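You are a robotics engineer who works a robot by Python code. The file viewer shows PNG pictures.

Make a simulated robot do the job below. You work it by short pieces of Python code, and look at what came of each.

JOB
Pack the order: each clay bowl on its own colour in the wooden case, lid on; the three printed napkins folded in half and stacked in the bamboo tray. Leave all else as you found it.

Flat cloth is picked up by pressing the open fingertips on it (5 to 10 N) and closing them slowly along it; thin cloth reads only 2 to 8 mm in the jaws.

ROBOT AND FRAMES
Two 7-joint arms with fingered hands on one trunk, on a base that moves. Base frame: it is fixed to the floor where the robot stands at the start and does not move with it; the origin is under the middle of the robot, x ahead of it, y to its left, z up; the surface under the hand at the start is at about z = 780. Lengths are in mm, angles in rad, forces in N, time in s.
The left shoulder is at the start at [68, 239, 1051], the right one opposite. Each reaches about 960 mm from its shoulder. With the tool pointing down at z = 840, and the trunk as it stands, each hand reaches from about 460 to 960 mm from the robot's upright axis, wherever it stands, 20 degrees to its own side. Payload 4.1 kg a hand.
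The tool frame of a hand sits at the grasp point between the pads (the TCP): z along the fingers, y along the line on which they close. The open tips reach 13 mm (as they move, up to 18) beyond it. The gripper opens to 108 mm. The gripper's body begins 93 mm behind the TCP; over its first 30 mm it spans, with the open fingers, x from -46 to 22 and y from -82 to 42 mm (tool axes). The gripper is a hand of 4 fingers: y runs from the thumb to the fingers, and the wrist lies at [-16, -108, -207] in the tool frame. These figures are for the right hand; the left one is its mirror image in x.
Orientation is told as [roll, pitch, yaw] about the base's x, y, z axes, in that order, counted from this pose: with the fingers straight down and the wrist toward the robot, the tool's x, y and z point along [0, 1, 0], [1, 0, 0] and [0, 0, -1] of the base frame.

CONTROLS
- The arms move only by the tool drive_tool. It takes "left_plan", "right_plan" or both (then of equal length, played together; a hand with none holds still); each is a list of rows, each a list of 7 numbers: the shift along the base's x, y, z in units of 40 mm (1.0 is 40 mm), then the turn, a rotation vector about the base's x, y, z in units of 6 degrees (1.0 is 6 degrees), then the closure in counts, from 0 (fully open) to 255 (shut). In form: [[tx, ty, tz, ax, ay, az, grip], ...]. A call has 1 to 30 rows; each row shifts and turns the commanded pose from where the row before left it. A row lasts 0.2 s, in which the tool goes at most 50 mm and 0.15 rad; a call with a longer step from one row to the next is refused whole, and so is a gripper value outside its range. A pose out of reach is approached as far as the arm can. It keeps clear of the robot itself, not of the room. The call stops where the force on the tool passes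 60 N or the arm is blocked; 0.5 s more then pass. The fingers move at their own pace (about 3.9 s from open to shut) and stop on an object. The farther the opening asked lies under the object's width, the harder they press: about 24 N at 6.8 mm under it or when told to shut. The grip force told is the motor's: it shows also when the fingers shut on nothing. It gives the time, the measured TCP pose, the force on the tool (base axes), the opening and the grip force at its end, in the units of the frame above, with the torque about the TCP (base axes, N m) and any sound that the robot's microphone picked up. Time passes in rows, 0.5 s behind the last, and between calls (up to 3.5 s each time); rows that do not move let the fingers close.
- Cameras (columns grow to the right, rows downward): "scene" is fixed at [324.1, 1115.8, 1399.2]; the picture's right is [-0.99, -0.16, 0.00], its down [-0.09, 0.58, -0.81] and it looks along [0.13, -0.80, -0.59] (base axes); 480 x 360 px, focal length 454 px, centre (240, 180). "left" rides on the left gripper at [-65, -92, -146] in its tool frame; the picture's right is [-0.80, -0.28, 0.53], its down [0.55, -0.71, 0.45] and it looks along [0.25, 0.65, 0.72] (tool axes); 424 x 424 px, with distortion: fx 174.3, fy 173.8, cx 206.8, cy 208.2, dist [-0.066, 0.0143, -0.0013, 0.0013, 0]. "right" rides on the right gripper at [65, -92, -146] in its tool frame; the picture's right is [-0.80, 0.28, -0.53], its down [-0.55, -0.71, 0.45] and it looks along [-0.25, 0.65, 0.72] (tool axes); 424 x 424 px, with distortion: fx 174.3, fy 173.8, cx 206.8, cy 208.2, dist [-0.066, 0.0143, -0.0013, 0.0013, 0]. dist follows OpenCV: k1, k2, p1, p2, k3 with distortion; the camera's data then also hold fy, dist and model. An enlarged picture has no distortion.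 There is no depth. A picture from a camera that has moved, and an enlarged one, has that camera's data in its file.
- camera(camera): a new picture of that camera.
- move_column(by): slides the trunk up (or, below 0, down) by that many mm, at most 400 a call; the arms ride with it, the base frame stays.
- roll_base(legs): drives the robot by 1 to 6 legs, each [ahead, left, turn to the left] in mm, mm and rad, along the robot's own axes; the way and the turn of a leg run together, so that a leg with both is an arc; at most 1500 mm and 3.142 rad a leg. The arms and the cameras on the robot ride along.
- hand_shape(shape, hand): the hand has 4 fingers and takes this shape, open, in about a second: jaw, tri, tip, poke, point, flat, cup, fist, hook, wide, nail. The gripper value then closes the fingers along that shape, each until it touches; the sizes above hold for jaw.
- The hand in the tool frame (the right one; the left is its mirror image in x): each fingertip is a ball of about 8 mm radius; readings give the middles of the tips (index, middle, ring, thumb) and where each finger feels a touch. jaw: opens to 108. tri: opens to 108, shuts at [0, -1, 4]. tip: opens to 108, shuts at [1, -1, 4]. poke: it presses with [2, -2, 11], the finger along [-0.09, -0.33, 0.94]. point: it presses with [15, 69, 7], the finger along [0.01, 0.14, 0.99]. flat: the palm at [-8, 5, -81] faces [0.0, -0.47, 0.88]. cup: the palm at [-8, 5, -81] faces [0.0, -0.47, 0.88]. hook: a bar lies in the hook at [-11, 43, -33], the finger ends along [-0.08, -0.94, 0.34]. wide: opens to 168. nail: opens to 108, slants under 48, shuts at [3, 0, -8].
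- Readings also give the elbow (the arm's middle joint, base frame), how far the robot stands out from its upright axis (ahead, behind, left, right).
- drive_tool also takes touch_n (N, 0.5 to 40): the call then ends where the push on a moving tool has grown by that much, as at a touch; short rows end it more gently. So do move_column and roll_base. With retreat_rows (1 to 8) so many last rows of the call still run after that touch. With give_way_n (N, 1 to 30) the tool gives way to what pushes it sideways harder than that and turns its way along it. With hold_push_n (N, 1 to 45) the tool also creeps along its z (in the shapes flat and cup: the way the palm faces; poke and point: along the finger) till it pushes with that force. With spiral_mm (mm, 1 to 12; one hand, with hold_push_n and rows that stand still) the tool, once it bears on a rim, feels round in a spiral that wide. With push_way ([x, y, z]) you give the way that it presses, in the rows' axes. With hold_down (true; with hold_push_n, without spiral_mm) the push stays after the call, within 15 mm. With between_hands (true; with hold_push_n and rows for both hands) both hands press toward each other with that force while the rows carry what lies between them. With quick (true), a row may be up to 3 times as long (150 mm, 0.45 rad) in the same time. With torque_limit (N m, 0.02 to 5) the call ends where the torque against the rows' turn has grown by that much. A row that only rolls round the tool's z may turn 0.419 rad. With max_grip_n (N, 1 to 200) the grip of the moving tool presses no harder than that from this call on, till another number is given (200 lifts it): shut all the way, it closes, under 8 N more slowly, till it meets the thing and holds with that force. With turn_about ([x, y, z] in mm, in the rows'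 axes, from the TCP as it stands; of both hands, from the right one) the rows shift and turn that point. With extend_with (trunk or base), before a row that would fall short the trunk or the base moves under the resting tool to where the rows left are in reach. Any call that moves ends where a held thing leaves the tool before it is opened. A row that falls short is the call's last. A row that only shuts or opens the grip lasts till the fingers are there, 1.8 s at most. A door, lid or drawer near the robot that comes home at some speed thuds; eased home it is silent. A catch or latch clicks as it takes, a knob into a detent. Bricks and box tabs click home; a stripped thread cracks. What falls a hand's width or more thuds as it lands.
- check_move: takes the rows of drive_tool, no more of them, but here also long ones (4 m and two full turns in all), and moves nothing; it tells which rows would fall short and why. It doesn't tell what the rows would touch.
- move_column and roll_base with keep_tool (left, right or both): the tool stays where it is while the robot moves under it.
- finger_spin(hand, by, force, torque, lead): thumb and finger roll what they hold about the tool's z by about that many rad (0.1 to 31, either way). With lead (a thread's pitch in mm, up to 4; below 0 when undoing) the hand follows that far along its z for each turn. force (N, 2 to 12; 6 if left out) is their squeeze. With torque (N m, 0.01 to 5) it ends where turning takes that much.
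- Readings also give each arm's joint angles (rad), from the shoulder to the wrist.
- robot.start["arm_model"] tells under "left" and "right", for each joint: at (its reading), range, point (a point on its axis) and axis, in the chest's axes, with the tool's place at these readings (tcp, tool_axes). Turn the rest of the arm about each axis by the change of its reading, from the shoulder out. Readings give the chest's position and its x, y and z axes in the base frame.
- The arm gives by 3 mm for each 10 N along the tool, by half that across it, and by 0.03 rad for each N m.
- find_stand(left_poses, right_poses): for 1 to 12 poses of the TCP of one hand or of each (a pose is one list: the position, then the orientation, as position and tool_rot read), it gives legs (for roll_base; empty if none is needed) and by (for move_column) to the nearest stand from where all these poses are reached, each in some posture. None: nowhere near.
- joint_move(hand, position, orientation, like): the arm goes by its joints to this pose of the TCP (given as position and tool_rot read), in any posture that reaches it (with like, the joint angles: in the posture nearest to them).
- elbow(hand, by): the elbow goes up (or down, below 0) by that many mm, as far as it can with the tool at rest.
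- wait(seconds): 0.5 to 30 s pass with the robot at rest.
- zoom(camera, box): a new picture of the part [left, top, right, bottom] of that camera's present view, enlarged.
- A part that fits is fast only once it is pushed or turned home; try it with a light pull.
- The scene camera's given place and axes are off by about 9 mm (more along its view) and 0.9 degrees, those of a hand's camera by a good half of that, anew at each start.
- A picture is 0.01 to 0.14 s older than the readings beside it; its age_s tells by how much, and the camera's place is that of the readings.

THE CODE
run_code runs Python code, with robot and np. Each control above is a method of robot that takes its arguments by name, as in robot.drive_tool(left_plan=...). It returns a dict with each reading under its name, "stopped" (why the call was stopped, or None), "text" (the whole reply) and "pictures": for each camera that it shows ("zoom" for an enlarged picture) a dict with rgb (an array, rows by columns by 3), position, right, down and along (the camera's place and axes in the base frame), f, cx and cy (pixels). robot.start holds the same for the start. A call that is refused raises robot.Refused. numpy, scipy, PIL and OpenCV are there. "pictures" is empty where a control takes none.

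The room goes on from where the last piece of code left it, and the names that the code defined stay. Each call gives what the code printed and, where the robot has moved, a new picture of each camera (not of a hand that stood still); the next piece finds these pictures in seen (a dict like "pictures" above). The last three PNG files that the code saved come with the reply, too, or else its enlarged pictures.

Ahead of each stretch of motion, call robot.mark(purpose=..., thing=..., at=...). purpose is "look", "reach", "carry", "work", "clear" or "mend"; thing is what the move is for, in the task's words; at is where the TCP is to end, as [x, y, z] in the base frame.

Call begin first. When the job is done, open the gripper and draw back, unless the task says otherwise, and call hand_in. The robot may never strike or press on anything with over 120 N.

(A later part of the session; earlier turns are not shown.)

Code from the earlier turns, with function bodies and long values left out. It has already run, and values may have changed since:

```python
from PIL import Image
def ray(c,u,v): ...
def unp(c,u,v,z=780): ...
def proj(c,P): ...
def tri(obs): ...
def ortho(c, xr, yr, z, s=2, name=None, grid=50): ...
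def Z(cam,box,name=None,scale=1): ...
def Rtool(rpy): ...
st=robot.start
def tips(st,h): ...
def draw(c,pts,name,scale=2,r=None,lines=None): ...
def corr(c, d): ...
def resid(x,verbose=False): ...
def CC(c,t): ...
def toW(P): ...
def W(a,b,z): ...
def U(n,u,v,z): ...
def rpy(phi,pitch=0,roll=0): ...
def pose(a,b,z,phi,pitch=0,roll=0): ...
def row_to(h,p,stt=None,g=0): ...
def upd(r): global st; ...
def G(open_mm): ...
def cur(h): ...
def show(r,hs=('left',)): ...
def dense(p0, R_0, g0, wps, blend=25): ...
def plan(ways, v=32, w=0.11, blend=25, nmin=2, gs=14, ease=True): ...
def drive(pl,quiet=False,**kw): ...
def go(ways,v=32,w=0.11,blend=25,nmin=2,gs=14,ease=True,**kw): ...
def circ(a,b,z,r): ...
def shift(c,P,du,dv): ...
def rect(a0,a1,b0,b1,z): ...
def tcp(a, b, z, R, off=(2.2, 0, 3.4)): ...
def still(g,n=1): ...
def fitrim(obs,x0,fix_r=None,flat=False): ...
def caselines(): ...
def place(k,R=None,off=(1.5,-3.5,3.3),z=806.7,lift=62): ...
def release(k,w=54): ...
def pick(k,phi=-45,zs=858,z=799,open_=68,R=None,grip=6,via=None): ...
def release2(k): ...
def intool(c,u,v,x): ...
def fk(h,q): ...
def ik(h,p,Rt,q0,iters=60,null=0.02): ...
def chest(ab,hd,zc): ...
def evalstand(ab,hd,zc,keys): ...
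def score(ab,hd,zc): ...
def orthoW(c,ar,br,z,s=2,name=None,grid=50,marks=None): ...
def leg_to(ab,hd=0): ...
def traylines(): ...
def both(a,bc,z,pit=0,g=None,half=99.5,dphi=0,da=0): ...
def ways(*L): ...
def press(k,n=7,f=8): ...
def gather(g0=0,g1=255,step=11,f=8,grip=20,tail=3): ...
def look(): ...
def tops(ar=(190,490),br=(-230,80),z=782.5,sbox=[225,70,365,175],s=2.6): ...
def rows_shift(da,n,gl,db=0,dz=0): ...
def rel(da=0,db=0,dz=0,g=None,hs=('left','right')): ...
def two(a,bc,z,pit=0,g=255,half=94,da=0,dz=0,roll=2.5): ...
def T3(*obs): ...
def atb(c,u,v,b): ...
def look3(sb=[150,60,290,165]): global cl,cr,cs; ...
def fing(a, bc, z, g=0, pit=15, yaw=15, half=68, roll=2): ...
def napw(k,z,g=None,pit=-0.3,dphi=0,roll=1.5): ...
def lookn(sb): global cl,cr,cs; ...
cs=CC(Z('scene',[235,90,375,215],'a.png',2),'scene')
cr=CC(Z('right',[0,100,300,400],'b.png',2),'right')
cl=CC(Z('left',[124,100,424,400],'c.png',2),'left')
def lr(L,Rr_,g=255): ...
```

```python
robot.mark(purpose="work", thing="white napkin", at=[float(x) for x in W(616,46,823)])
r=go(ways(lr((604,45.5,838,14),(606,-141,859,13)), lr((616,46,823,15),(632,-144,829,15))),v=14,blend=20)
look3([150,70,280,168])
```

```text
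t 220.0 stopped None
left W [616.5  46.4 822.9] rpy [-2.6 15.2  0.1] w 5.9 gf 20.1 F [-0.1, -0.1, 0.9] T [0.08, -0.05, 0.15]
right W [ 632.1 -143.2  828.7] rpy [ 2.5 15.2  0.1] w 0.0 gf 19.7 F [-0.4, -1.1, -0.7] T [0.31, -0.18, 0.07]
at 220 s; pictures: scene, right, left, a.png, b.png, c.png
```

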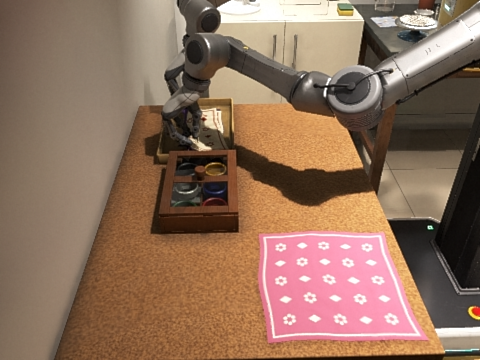

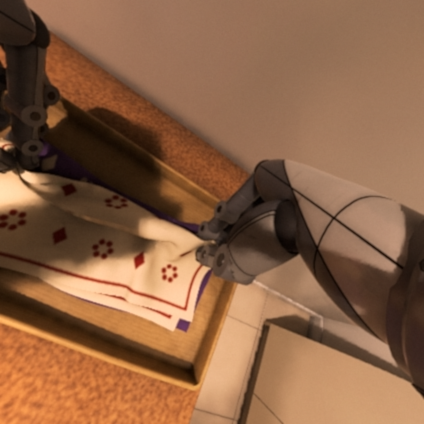

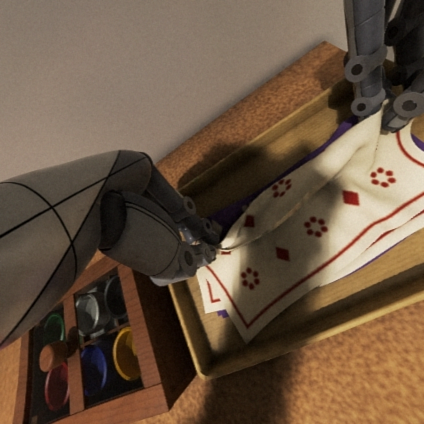

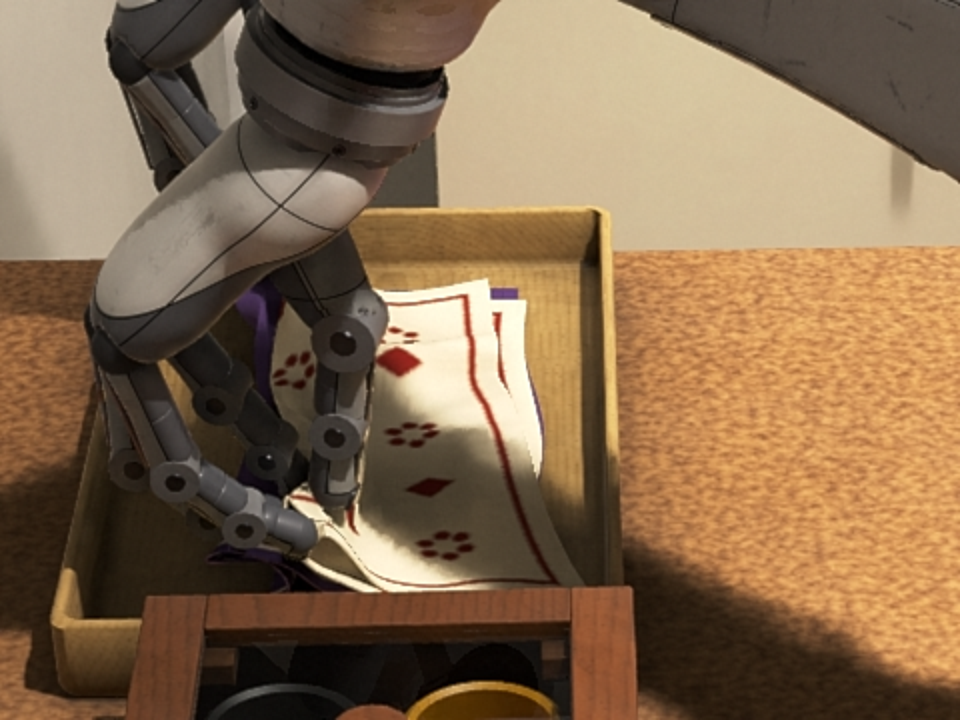

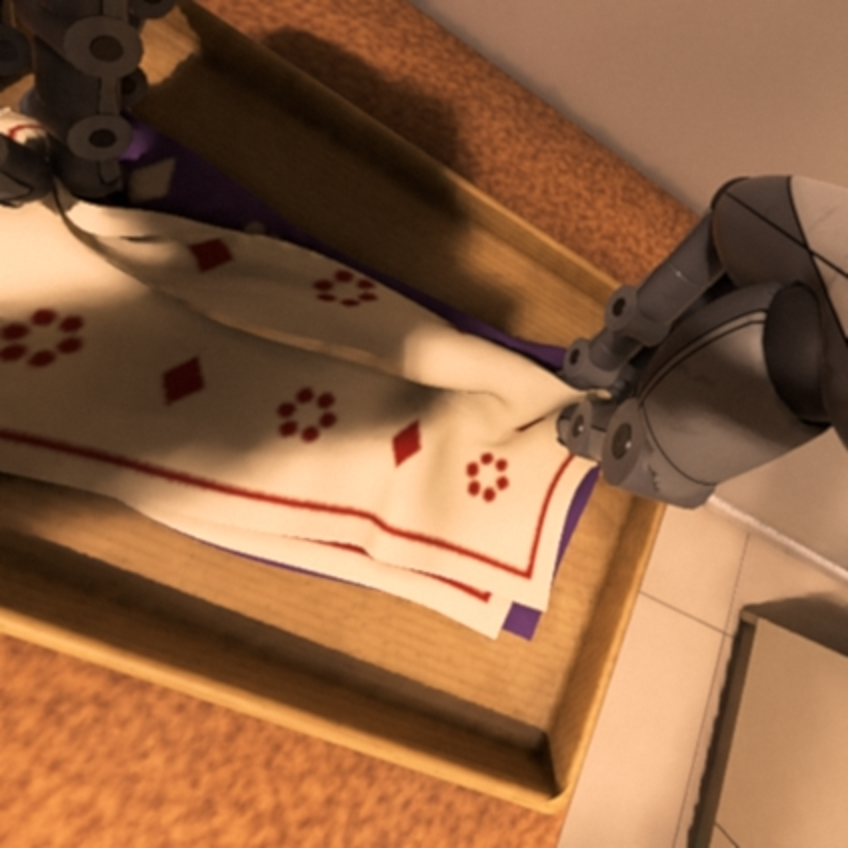

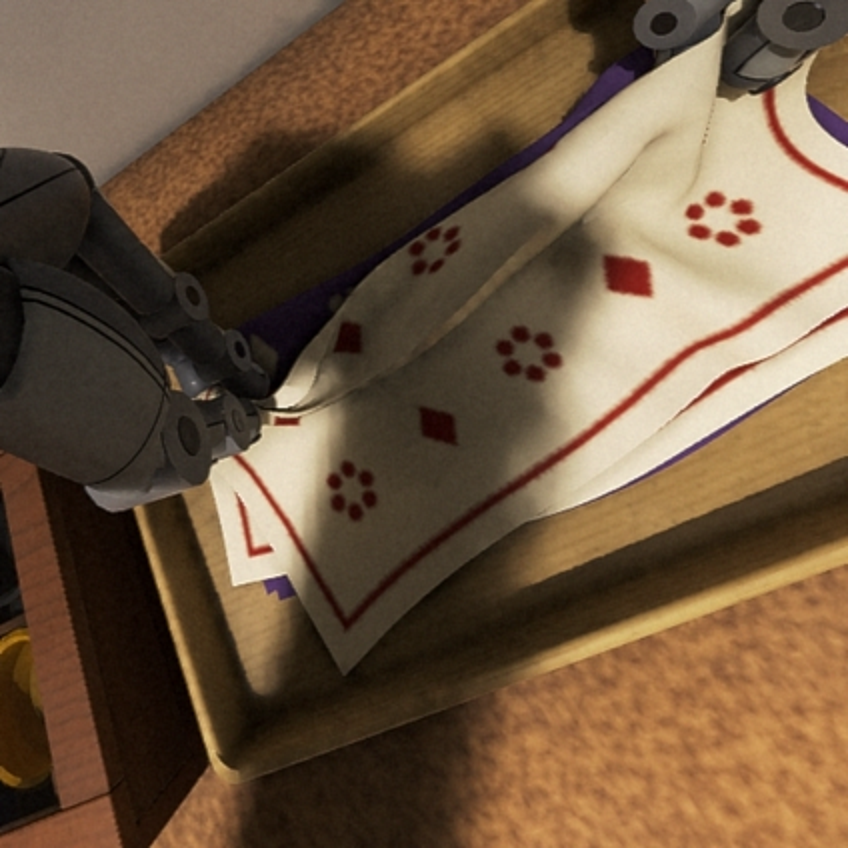

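```python
print('topR',T3((cr,545,610),(cs,489,279)))
print('botR',T3((cr,497,638),(cs,527,301)))
for z in (790,795,800):
    print(z,'topL',U(cl,345,675,z),'botL',U(cl,233,586,z))
for h in ('left','right'):
    print(h,[toW(p).round(0) for p in tips(st,h)])
tops(ar=(490,720),br=(-220,120),z=797,sbox=[150,70,280,168],s=2.6)
```

```text
topR (array([ 558.4, -175.9,  790.6]), array([0.9, 0.9]))
botR (array([ 543. , -162.9,  787.3]), array([0.7, 0.7]))
790 topL [518.5  58.7 790. ] botL [557.6  87.4 790. ]
795 topL [519.9  56.9 795. ] botL [557.9  84.8 795. ]
800 topL [521.2  55.  800. ] botL [558.2  82.2 800. ]
left [array([617.,  37., 819.]), array([629.,  57., 818.]), array([616.,  74., 822.]), array([606.,  45., 823.])]
right [array([ 633., -133.,  825.]), array([ 634., -151.,  824.]), array([ 633., -171.,  828.]), array([ 622., -142.,  830.])]
at 220 s; pictures: a.png, b.png, c.png
```

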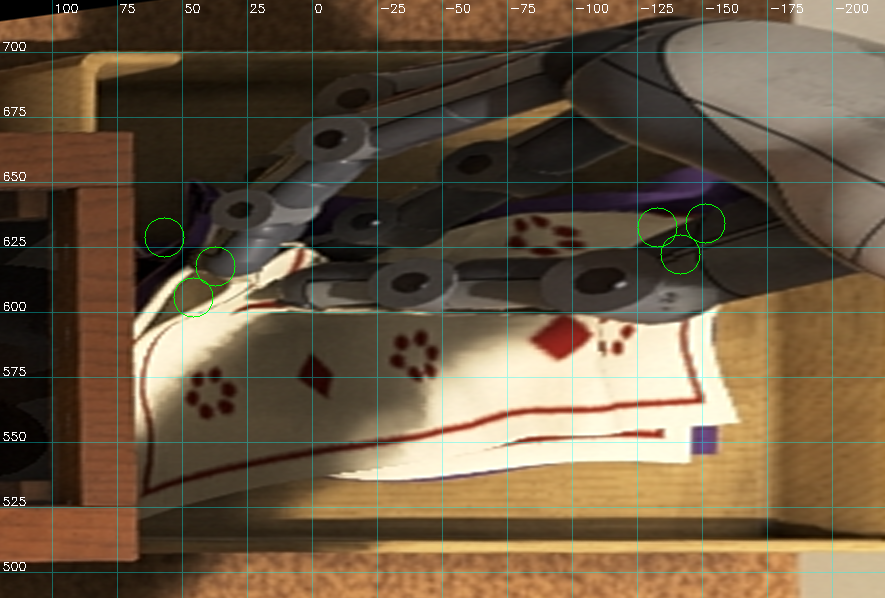

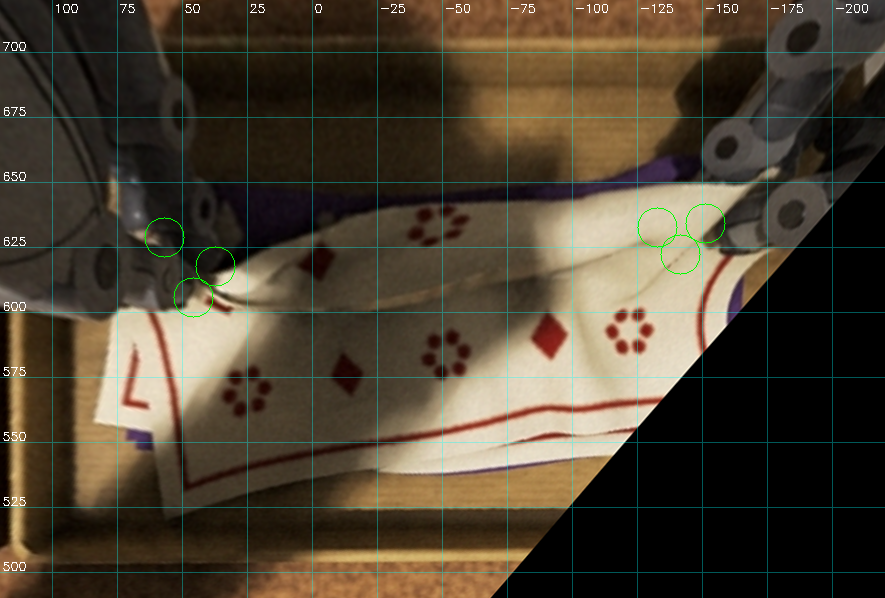

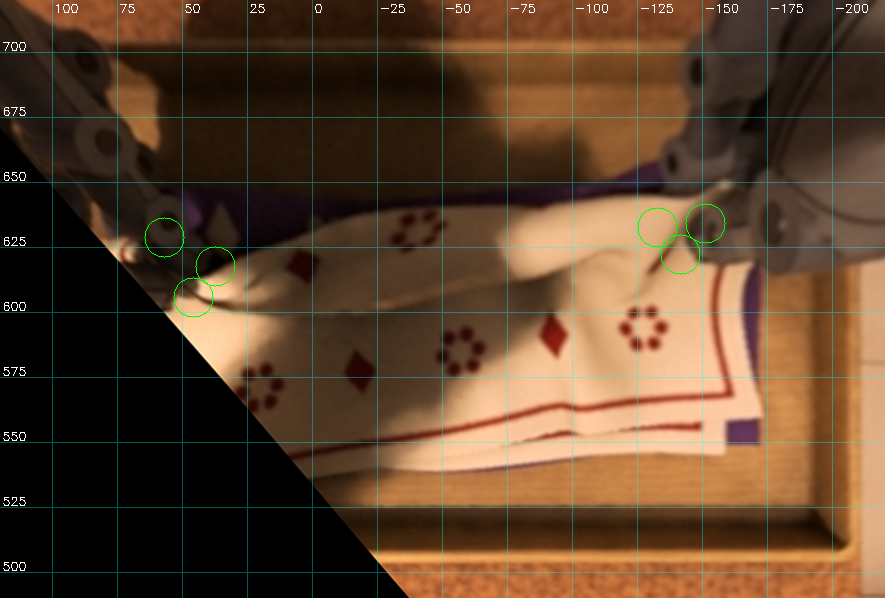

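```python
def thumbL(a,b,z,w,pit,yaw=0,roll=-2.5):
    R_=rpy(yaw,pit,roll)
    return (tcp(a,b,z,R_,(-1+8*w/108,-(w/2+8),6)),R_,G(w))
p1=thumbL(604,46,821,22,10); p2=thumbL(603,46,819,50,-8)
print(toW(p1[0]),toW(p2[0]))
pl=plan({'left':[p1,p2]},v=12,w=0.08,blend=5,gs=14)
print(len(pl['left_plan']), robot.check_move(**pl)['text'][:400])
```

```text
[623.75701381  45.63268596 823.63095405] [634.82818921  43.56058595 829.64545182]
11 every row is in reach
left fingertips at the last pose, as now bent (base frame): [[621.0, 150.0, 827.0], [627.0, 170.0, 830.0], [613.0, 185.0, 829.0], [607.0, 155.0, 827.0]]
at 220 s; pictures: scene
```

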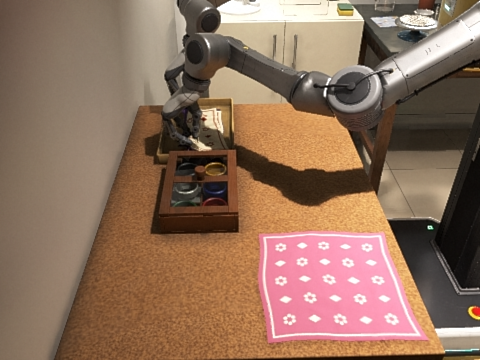

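```python
robot.mark(purpose="work", thing="white napkin", at=[float(x) for x in p2[0]])
r=drive(pl)
print([toW(p).round(0) for p in tips(st,'left')])
look3([150,70,280,168])
```

```text
t 222.7 stopped None
left W [634.6  43.5 829.7] rpy [-2.1 -8.  -0.3] w 47.1 gf 0.0 F [-0.1, 0.0, -0.2] T [-0.07, -0.03, 0.07]
[array([667.,  34., 831.]), array([667.,  52., 831.]), array([667.,  70., 833.]), array([603.,  47., 822.])]
at 223 s; pictures: scene, left, a.png, b.png, c.png
```

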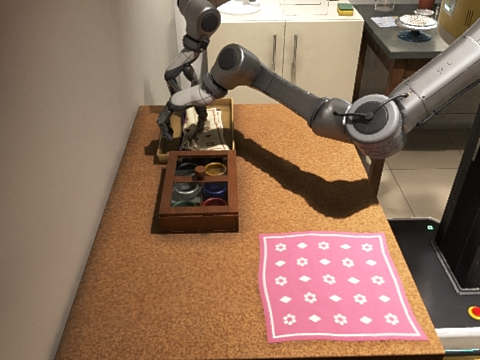

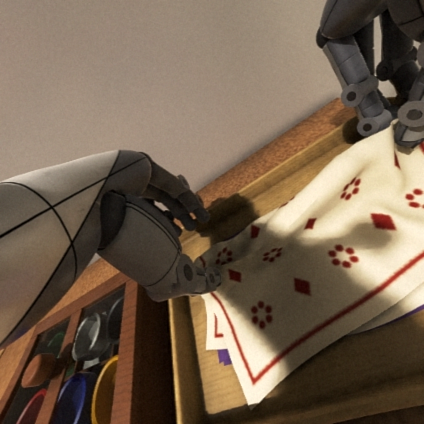

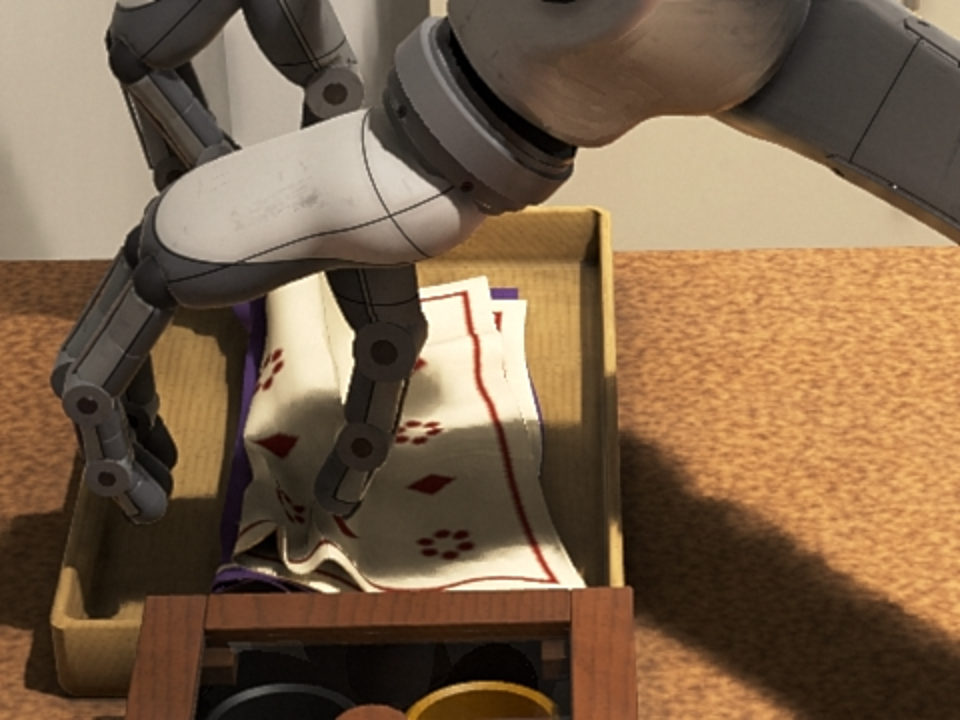

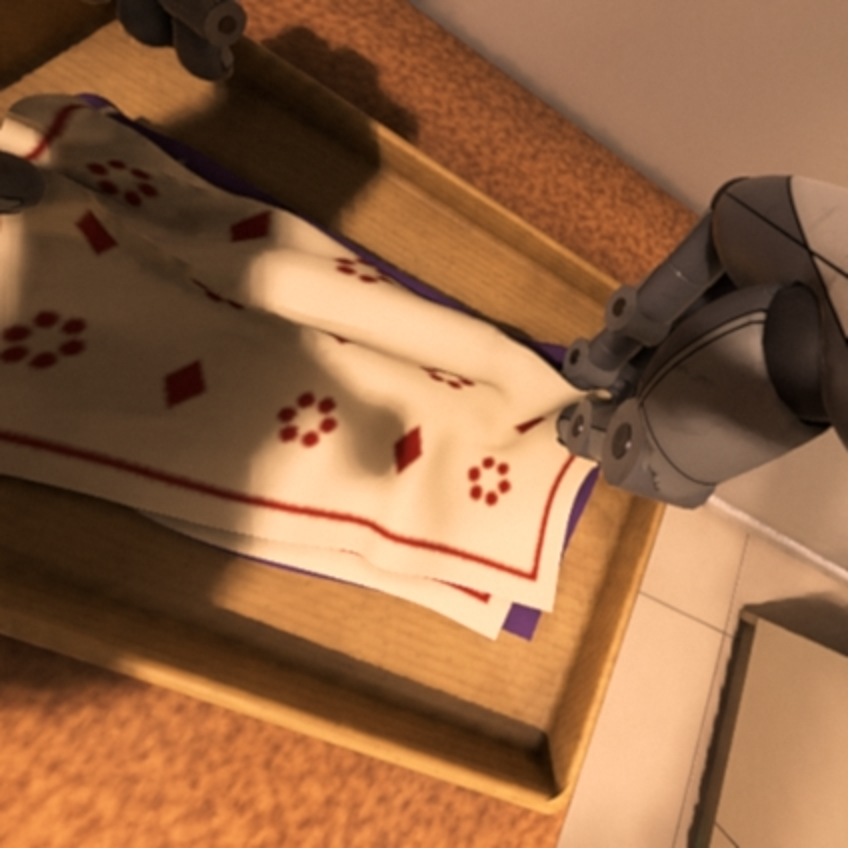

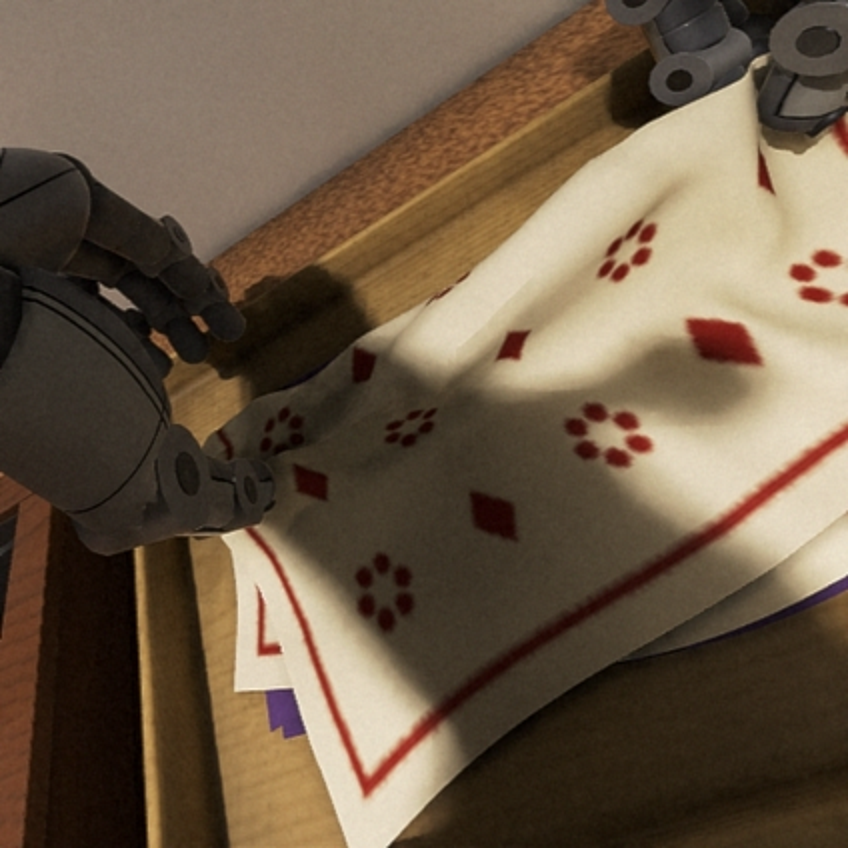

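```python
cs2=CC(Z('scene',[170,125,240,165],'d.png',2),'scene')
tops(ar=(490,720),br=(-220,120),z=803,sbox=[150,70,280,168],s=2.6)
Image.open('d.png').save('a.png')
for nm,(u,v) in {}.items(): pass
```

```text
at 223 s; pictures: b.png, c.png, a.png
```

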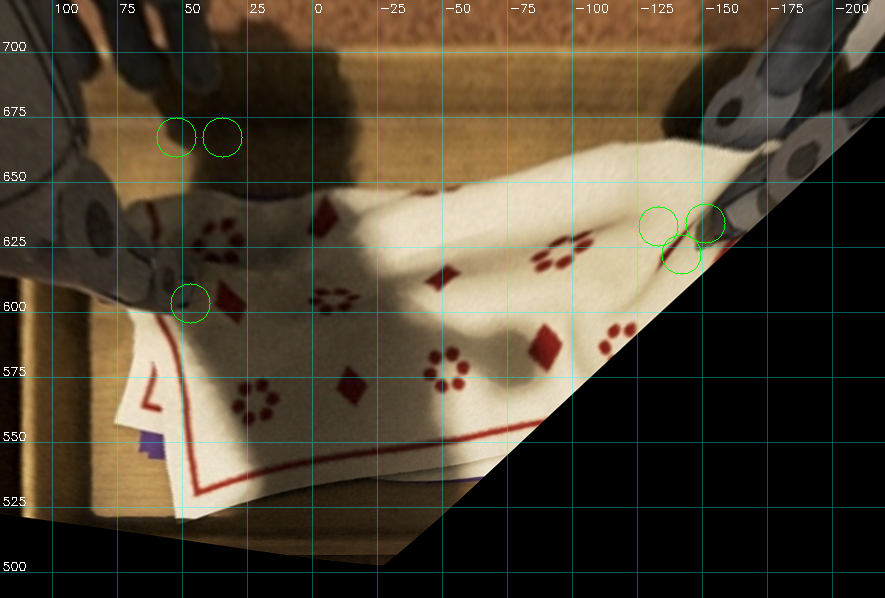

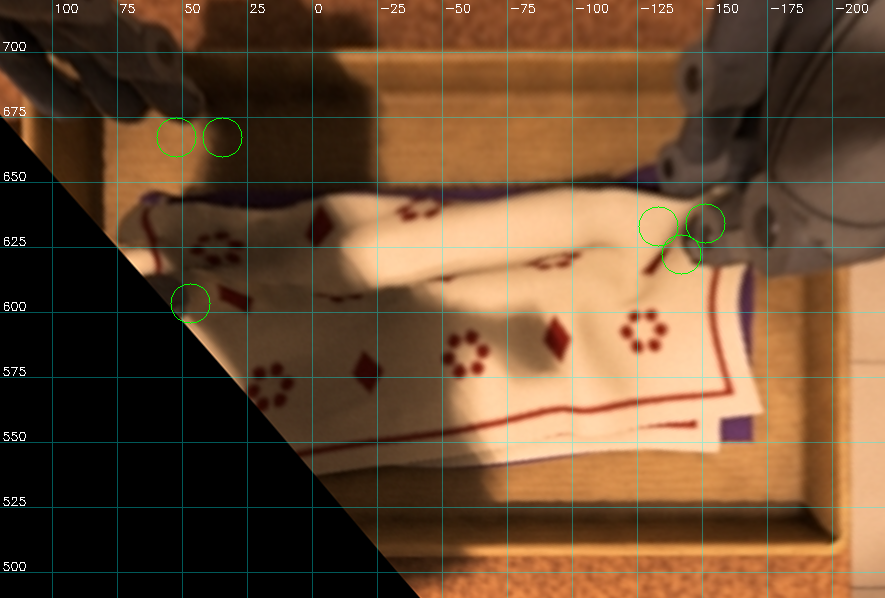

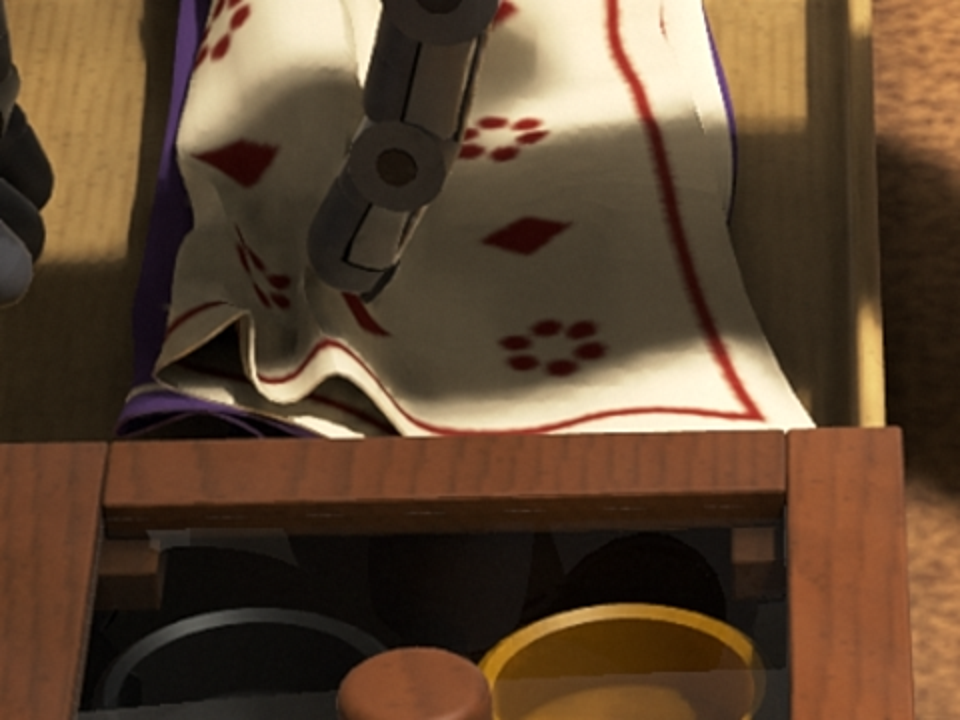

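```python
print('diamond L r2',T3((cl,310,483),(cr,96,232),(cs2,366,316)))
print('flower L mid',T3((cl,283,430),(cr,121,183),(cs2,262,272)))
print('flower L r1',T3((cl,385,592),(cr,44,339),(cs2,553,347)))
print('diamond 2 r1',T3((cl,493,516),(cr,184,383),(cs2,527,234)))
print('diamond 2 mid',T3((cl,363,365),(cr,251,227),(cs2,238,162)))
print('flower 2 r2',T3((cl,411,427),(cr,218,296)))
print('diamond 3 r2',T3((cl,513,345),(cr,340,339)))
print('flower 3 mid',T3((cl,450,287),(cr,360,270)))
print('flower 4 r2',T3((cl,627,250),(cr,448,377)))
for nm,(u,v) in dict(apex=(155,372),hump=(246,315),valley=(280,402),h2=(335,372),flat=(420,440),purpapex=(118,432),purptop=(170,395)).items():
    print(nm,atb(cs2,u,v,70),atb(cs2,u,v,80))
```

```text
diamond L r2 (array([604.8,  32. , 800.7]), array([0.6, 1.3, 1.1]))
flower L mid (array([622.3,  32.2, 810.6]), array([0.3, 0.4, 0.1]))
flower L r1 (array([569.5,  24.8, 788.7]), array([1. , 0.9, 0.4]))
diamond 2 r1 (array([575.7, -15.7, 789.6]), array([1.1, 1. , 0.5]))
diamond 2 mid (array([629.7,  -5.7, 812.2]), array([0.8, 1. , 0.5]))
flower 2 r2 (array([606.6,  -8.2, 798.5]), array([0.4, 0.4]))
diamond 3 r2 (array([613.3, -50.6, 802.4]), array([0.6, 0.6]))
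flower 3 mid (array([635.5, -44.7, 817.7]), array([0., 0.]))
flower 4 r2 (array([618.7, -92.1, 811. ]), array([0.3, 0.3]))
apex [639.1  70.  812.4] [637.8  80.  818.5]
hump [621.9  70.  824.1] [620.8  80.  830.1]
valley [617.   70.  805.7] [616.   80.  811.9]
h2 [606.7  70.  811.9] [605.8  80.  818. ]
flat [592.1  70.  797.2] [591.4  80.  803.4]
purpapex [646.7  70.  799.8] [645.4  80.  806. ]
purptop [636.7  70.  807.5] [635.5  80.  813.6]
at 223 s; pictures: none, as the robot has not moved
```

```python
q1=thumbL(600,44,807,50,-14); q2=thumbL(637,48,809,50,-16)
pl=plan({'left':[q1,q2]},v=9,w=0.05,blend=6,gs=14)
print(len(pl['left_plan']), robot.check_move(**pl)['text'][:100])
robot.mark(purpose="work", thing="white napkin", at=[float(x) for x in q2[0]])
r=drive(pl)
print([toW(p).round(0) for p in tips(st,'left')])
look3([160,95,260,170])
```

```text
8 every row is in reach
left fingertips at the last pose, as now bent (base frame): [[681.0, 163.0, 83
t 224.8 stopped None
left W [667.9  45.5 823.8] rpy [ -2.7 -16.    0.2] w 48.5 gf 0.0 F [0.6, -0.4, 0.2] T [-0.06, 0.02, 0.14]
[array([700.,  37., 829.]), array([701.,  54., 829.]), array([700.,  73., 832.]), array([637.,  49., 812.])]
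at 225 s; pictures: scene, left, a.png, b.png, c.png
```

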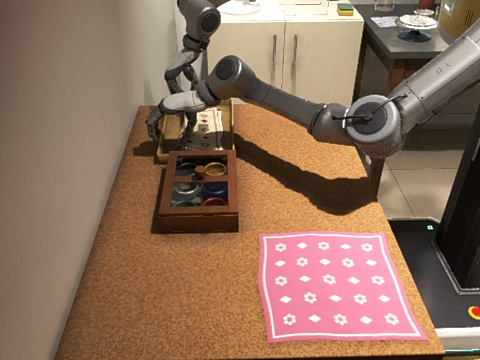

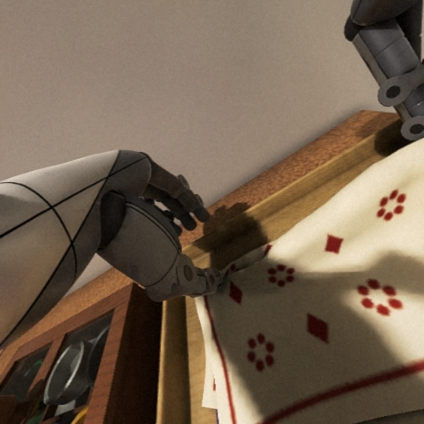

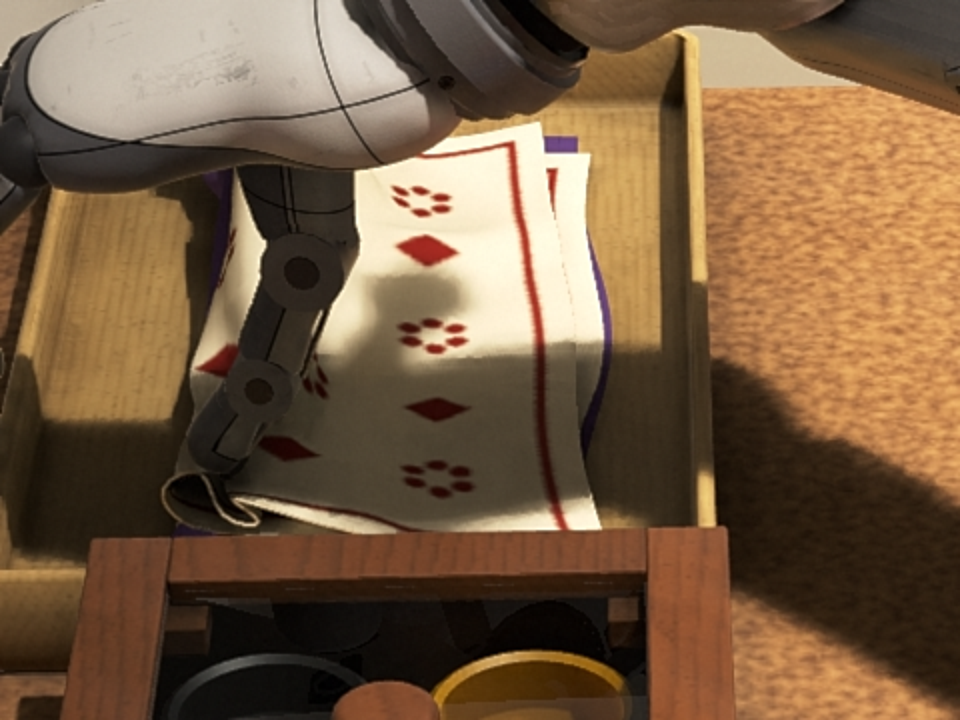

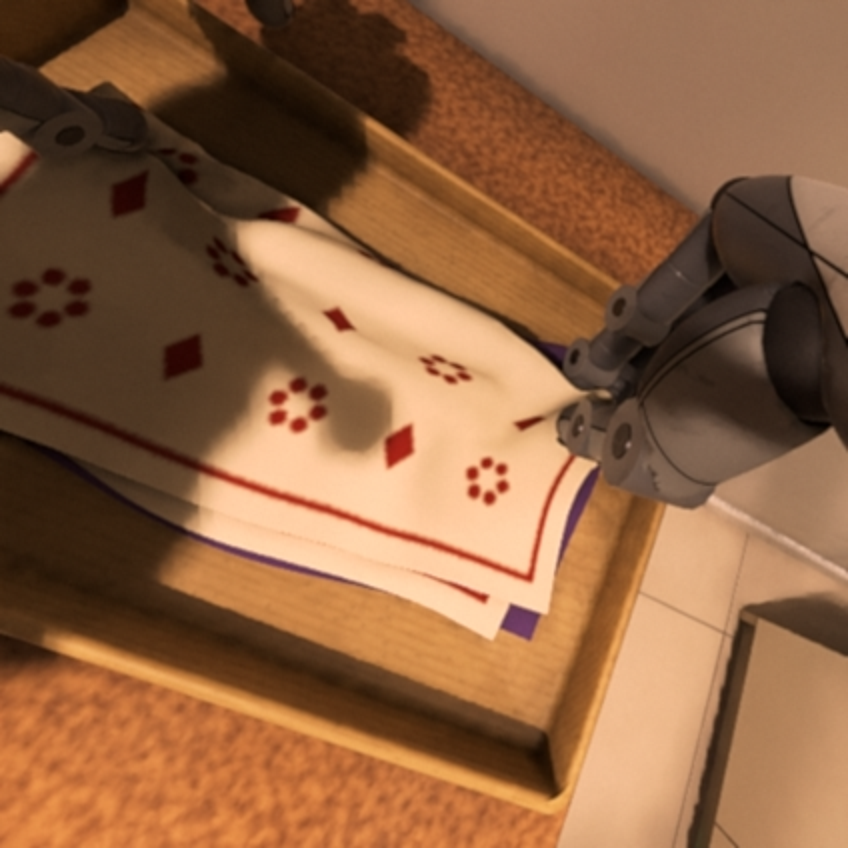

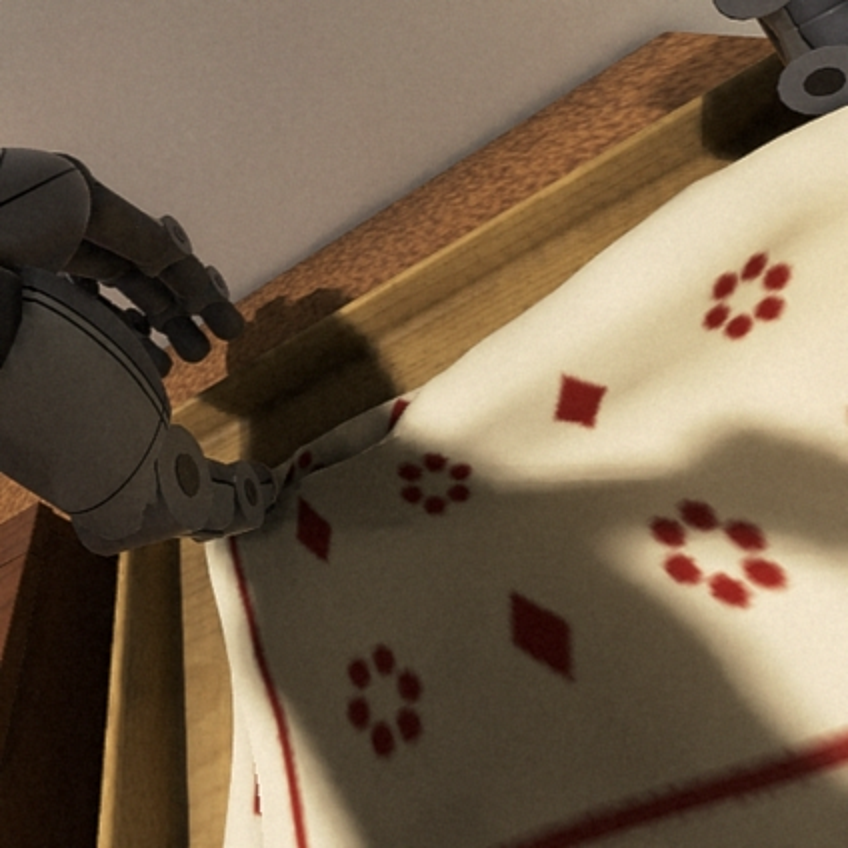

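```python
print('diamond L r2',T3((cl,314,530),(cr,129,195),(cs,288,448)))
print('flower L r1',T3((cl,385,700),(cr,50,297),(cs,438,478)))
cs2=CC(Z('scene',[170,125,240,165],'d.png',2),'scene')
tops(ar=(490,720),br=(-220,120),z=790,sbox=[150,70,280,168],s=2.6)
Image.open('d.png').save('a.png')
```

```text
diamond L r2 (array([620.9,  33.3, 801.9]), array([0.6, 0.8, 0.3]))
flower L r1 (array([581.4,  31.6, 790.9]), array([0.7, 0.8, 0.2]))
at 225 s; pictures: b.png, c.png, a.png
```

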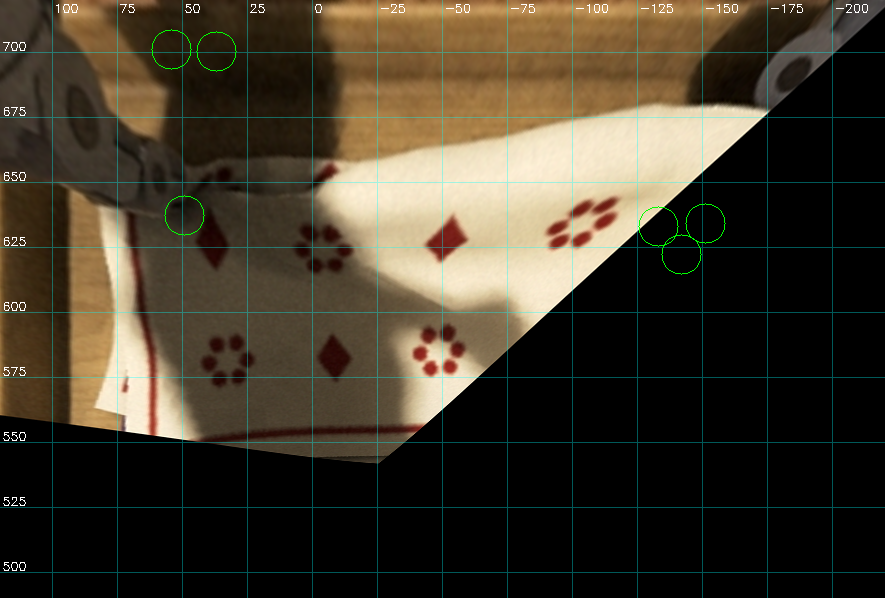

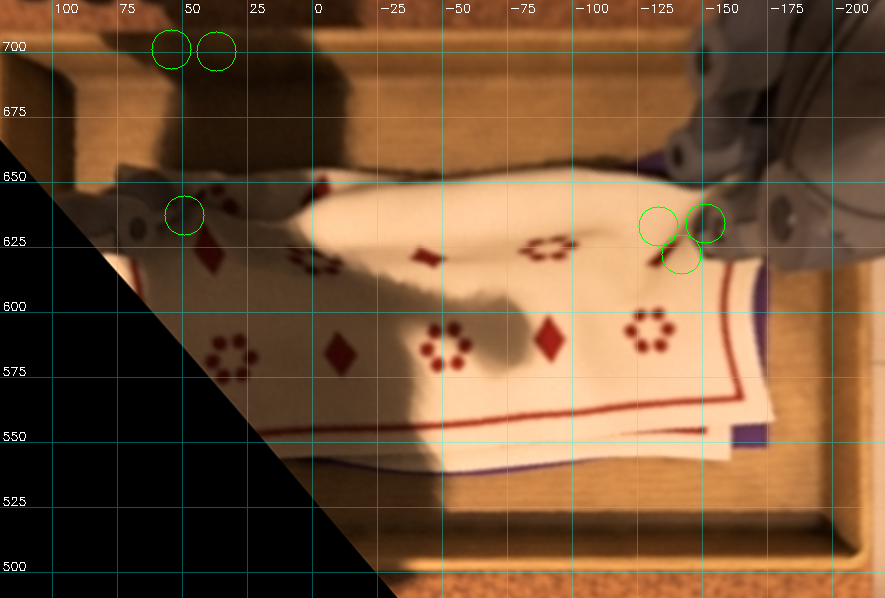

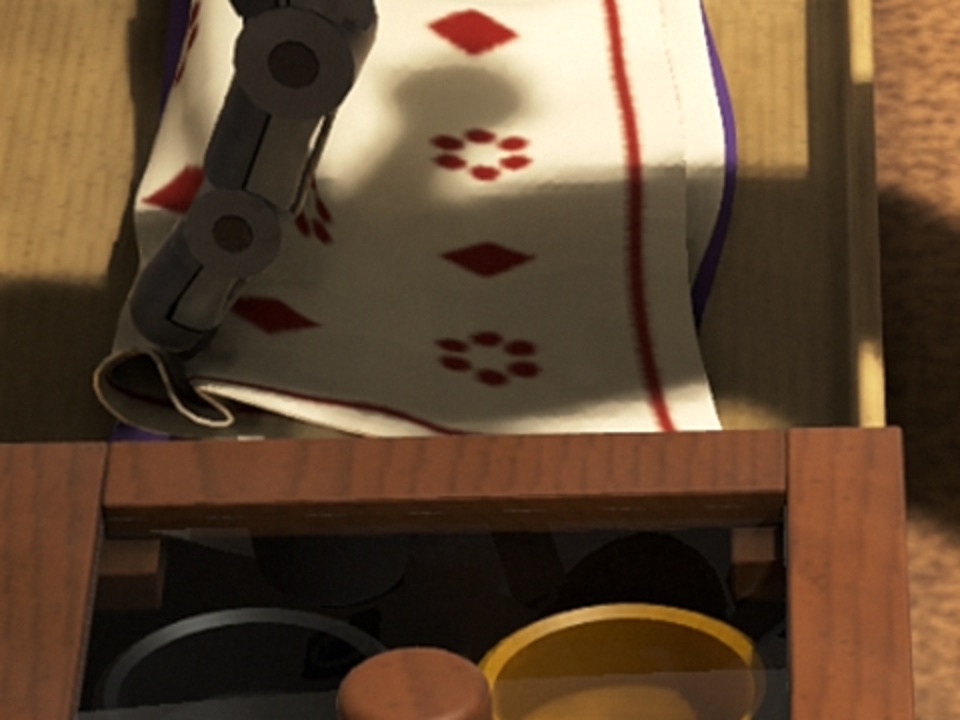

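```python
q3=thumbL(657,50,805,50,-17)
pl=plan({'left':[q3]},v=7,w=0.05,blend=6,gs=14)
print(len(pl['left_plan']), robot.check_move(**pl)['text'][:100])
robot.mark(purpose="work", thing="white napkin", at=[float(x) for x in q3[0]])
r=drive(pl)
print([toW(p).round(0) for p in tips(st,'left')])
cs2=CC(Z('scene',[165,110,245,168],'d.png',2),'scene')
tops(ar=(490,720),br=(-220,120),z=790,sbox=[150,70,280,168],s=2.6)
Image.open('d.png').save('a.png')
```

```text
5 every row is in reach
left fingertips at the last pose, as now bent (base frame): [[699.0, 168.0, 82
t 226.3 stopped None
left W [686.1  47.6 820.4] rpy [ -2.6 -17.1   0.1] w 48.5 gf 0.1 F [-0.1, 0.5, -1.2] T [-0.17, -0.24, -0.01]
[array([718.,  39., 827.]), array([719.,  56., 826.]), array([718.,  75., 829.]), array([656.,  51., 808.])]
at 226 s; pictures: scene, left, b.png, c.png, a.png
```

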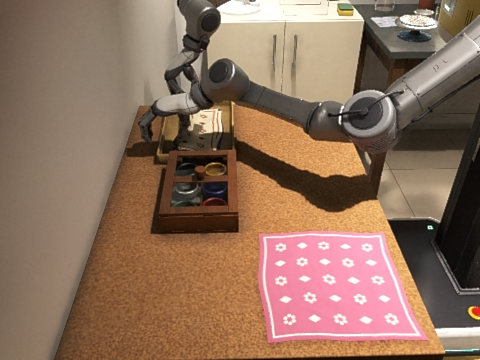

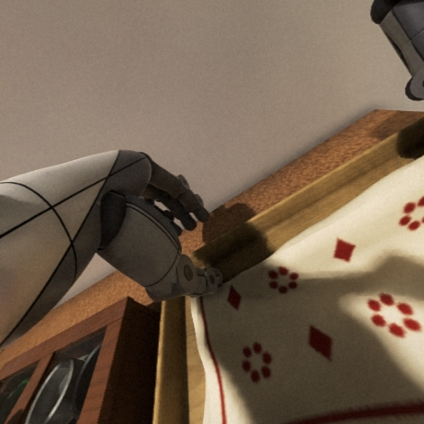

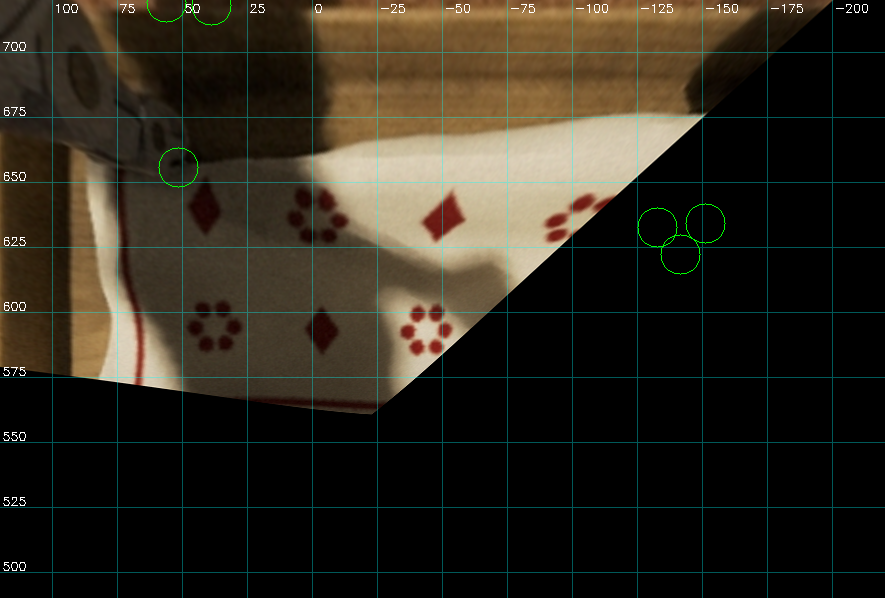

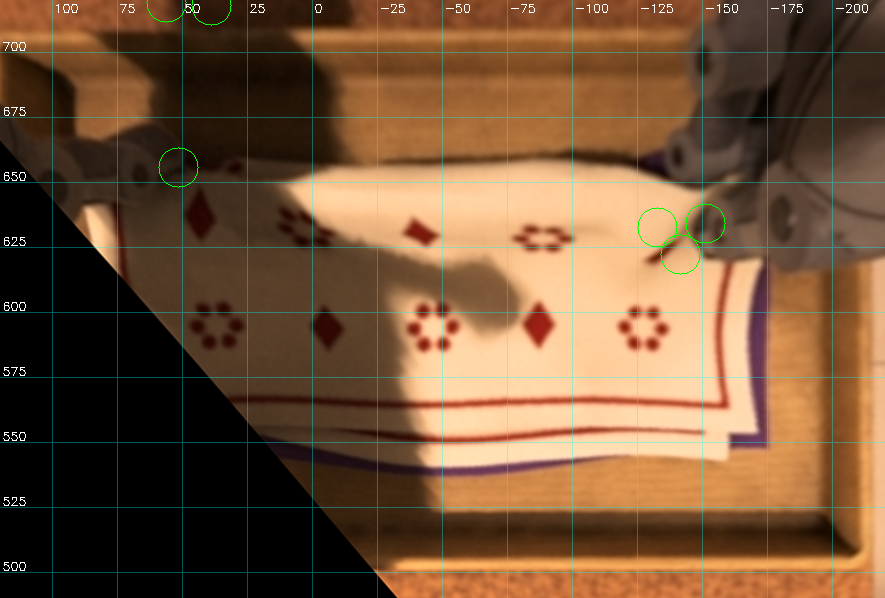

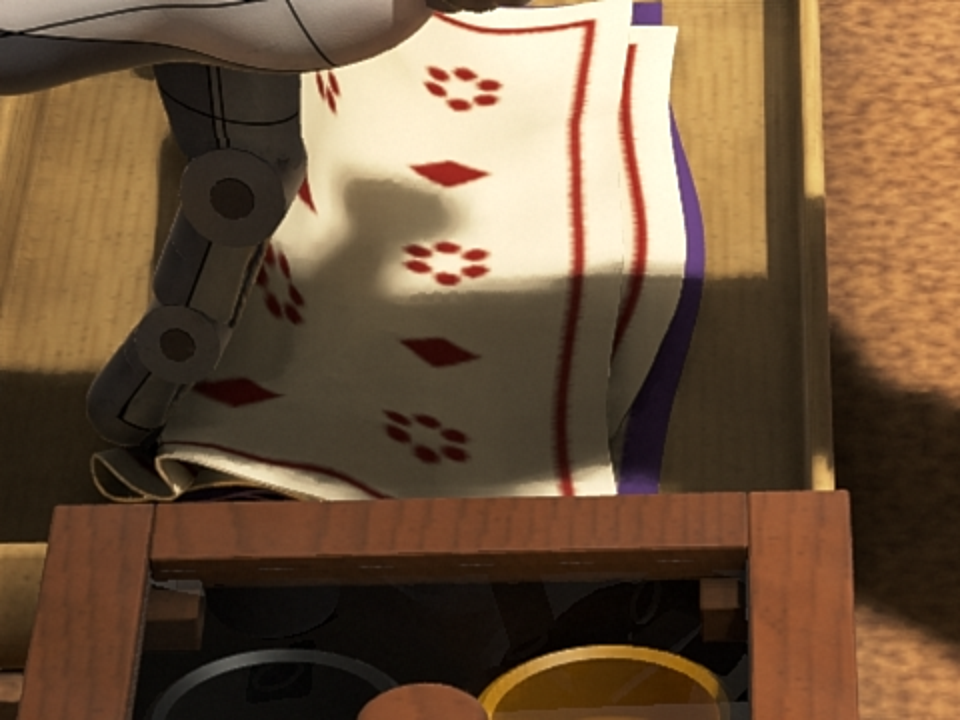

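```python
def thumbR(a,b,z,w,pit,yaw=0,roll=2.5):
    R_=rpy(yaw,pit,roll)
    return (tcp(a,b,z,R_,(1-8*w/108,-(w/2+8),6)),R_,G(w))
l1=thumbL(656,50,832,50,-14); l2=thumbL(615,50,862,55,-6)
r1=thumbR(622,-142,828,20,10); r2=thumbR(624,-142,826,50,-10)
pl=plan({'left':[l1,l2],'right':[r1,r2]},v=14,w=0.08,blend=8,gs=14)
print(len(pl['left_plan']), robot.check_move(**pl)['text'][:100])
robot.mark(purpose="clear", thing="white napkin", at=[float(x) for x in r2[0]])
r=drive(pl)
print([toW(p).round(0) for p in tips(st,'right')])
look3([160,90,260,165])
```

```text
11 every row is in reach
left fingertips at the last pose, as now bent (base frame): [[664.0, 162.0, 87
t 229.0 stopped None
left W [650.4  47.2 871.8] rpy [-2.5 -6.2 -0.2] w 53.8 gf 0.1 F [0.7, -1.2, -0.4] T [0.18, 0.1, 0.13]
right W [ 655.7 -140.1  837.9] rpy [ 2.3 -9.8  0.1] w 41.3 gf 0.0 F [0.8, -2.4, 1.8] T [0.47, 0.37, 0.44]
[array([ 686., -132.,  839.]), array([ 686., -150.,  838.]), array([ 685., -168.,  842.]), array([ 627., -142.,  829.])]
at 229 s; pictures: scene, right, left, a.png, b.png, c.png
```

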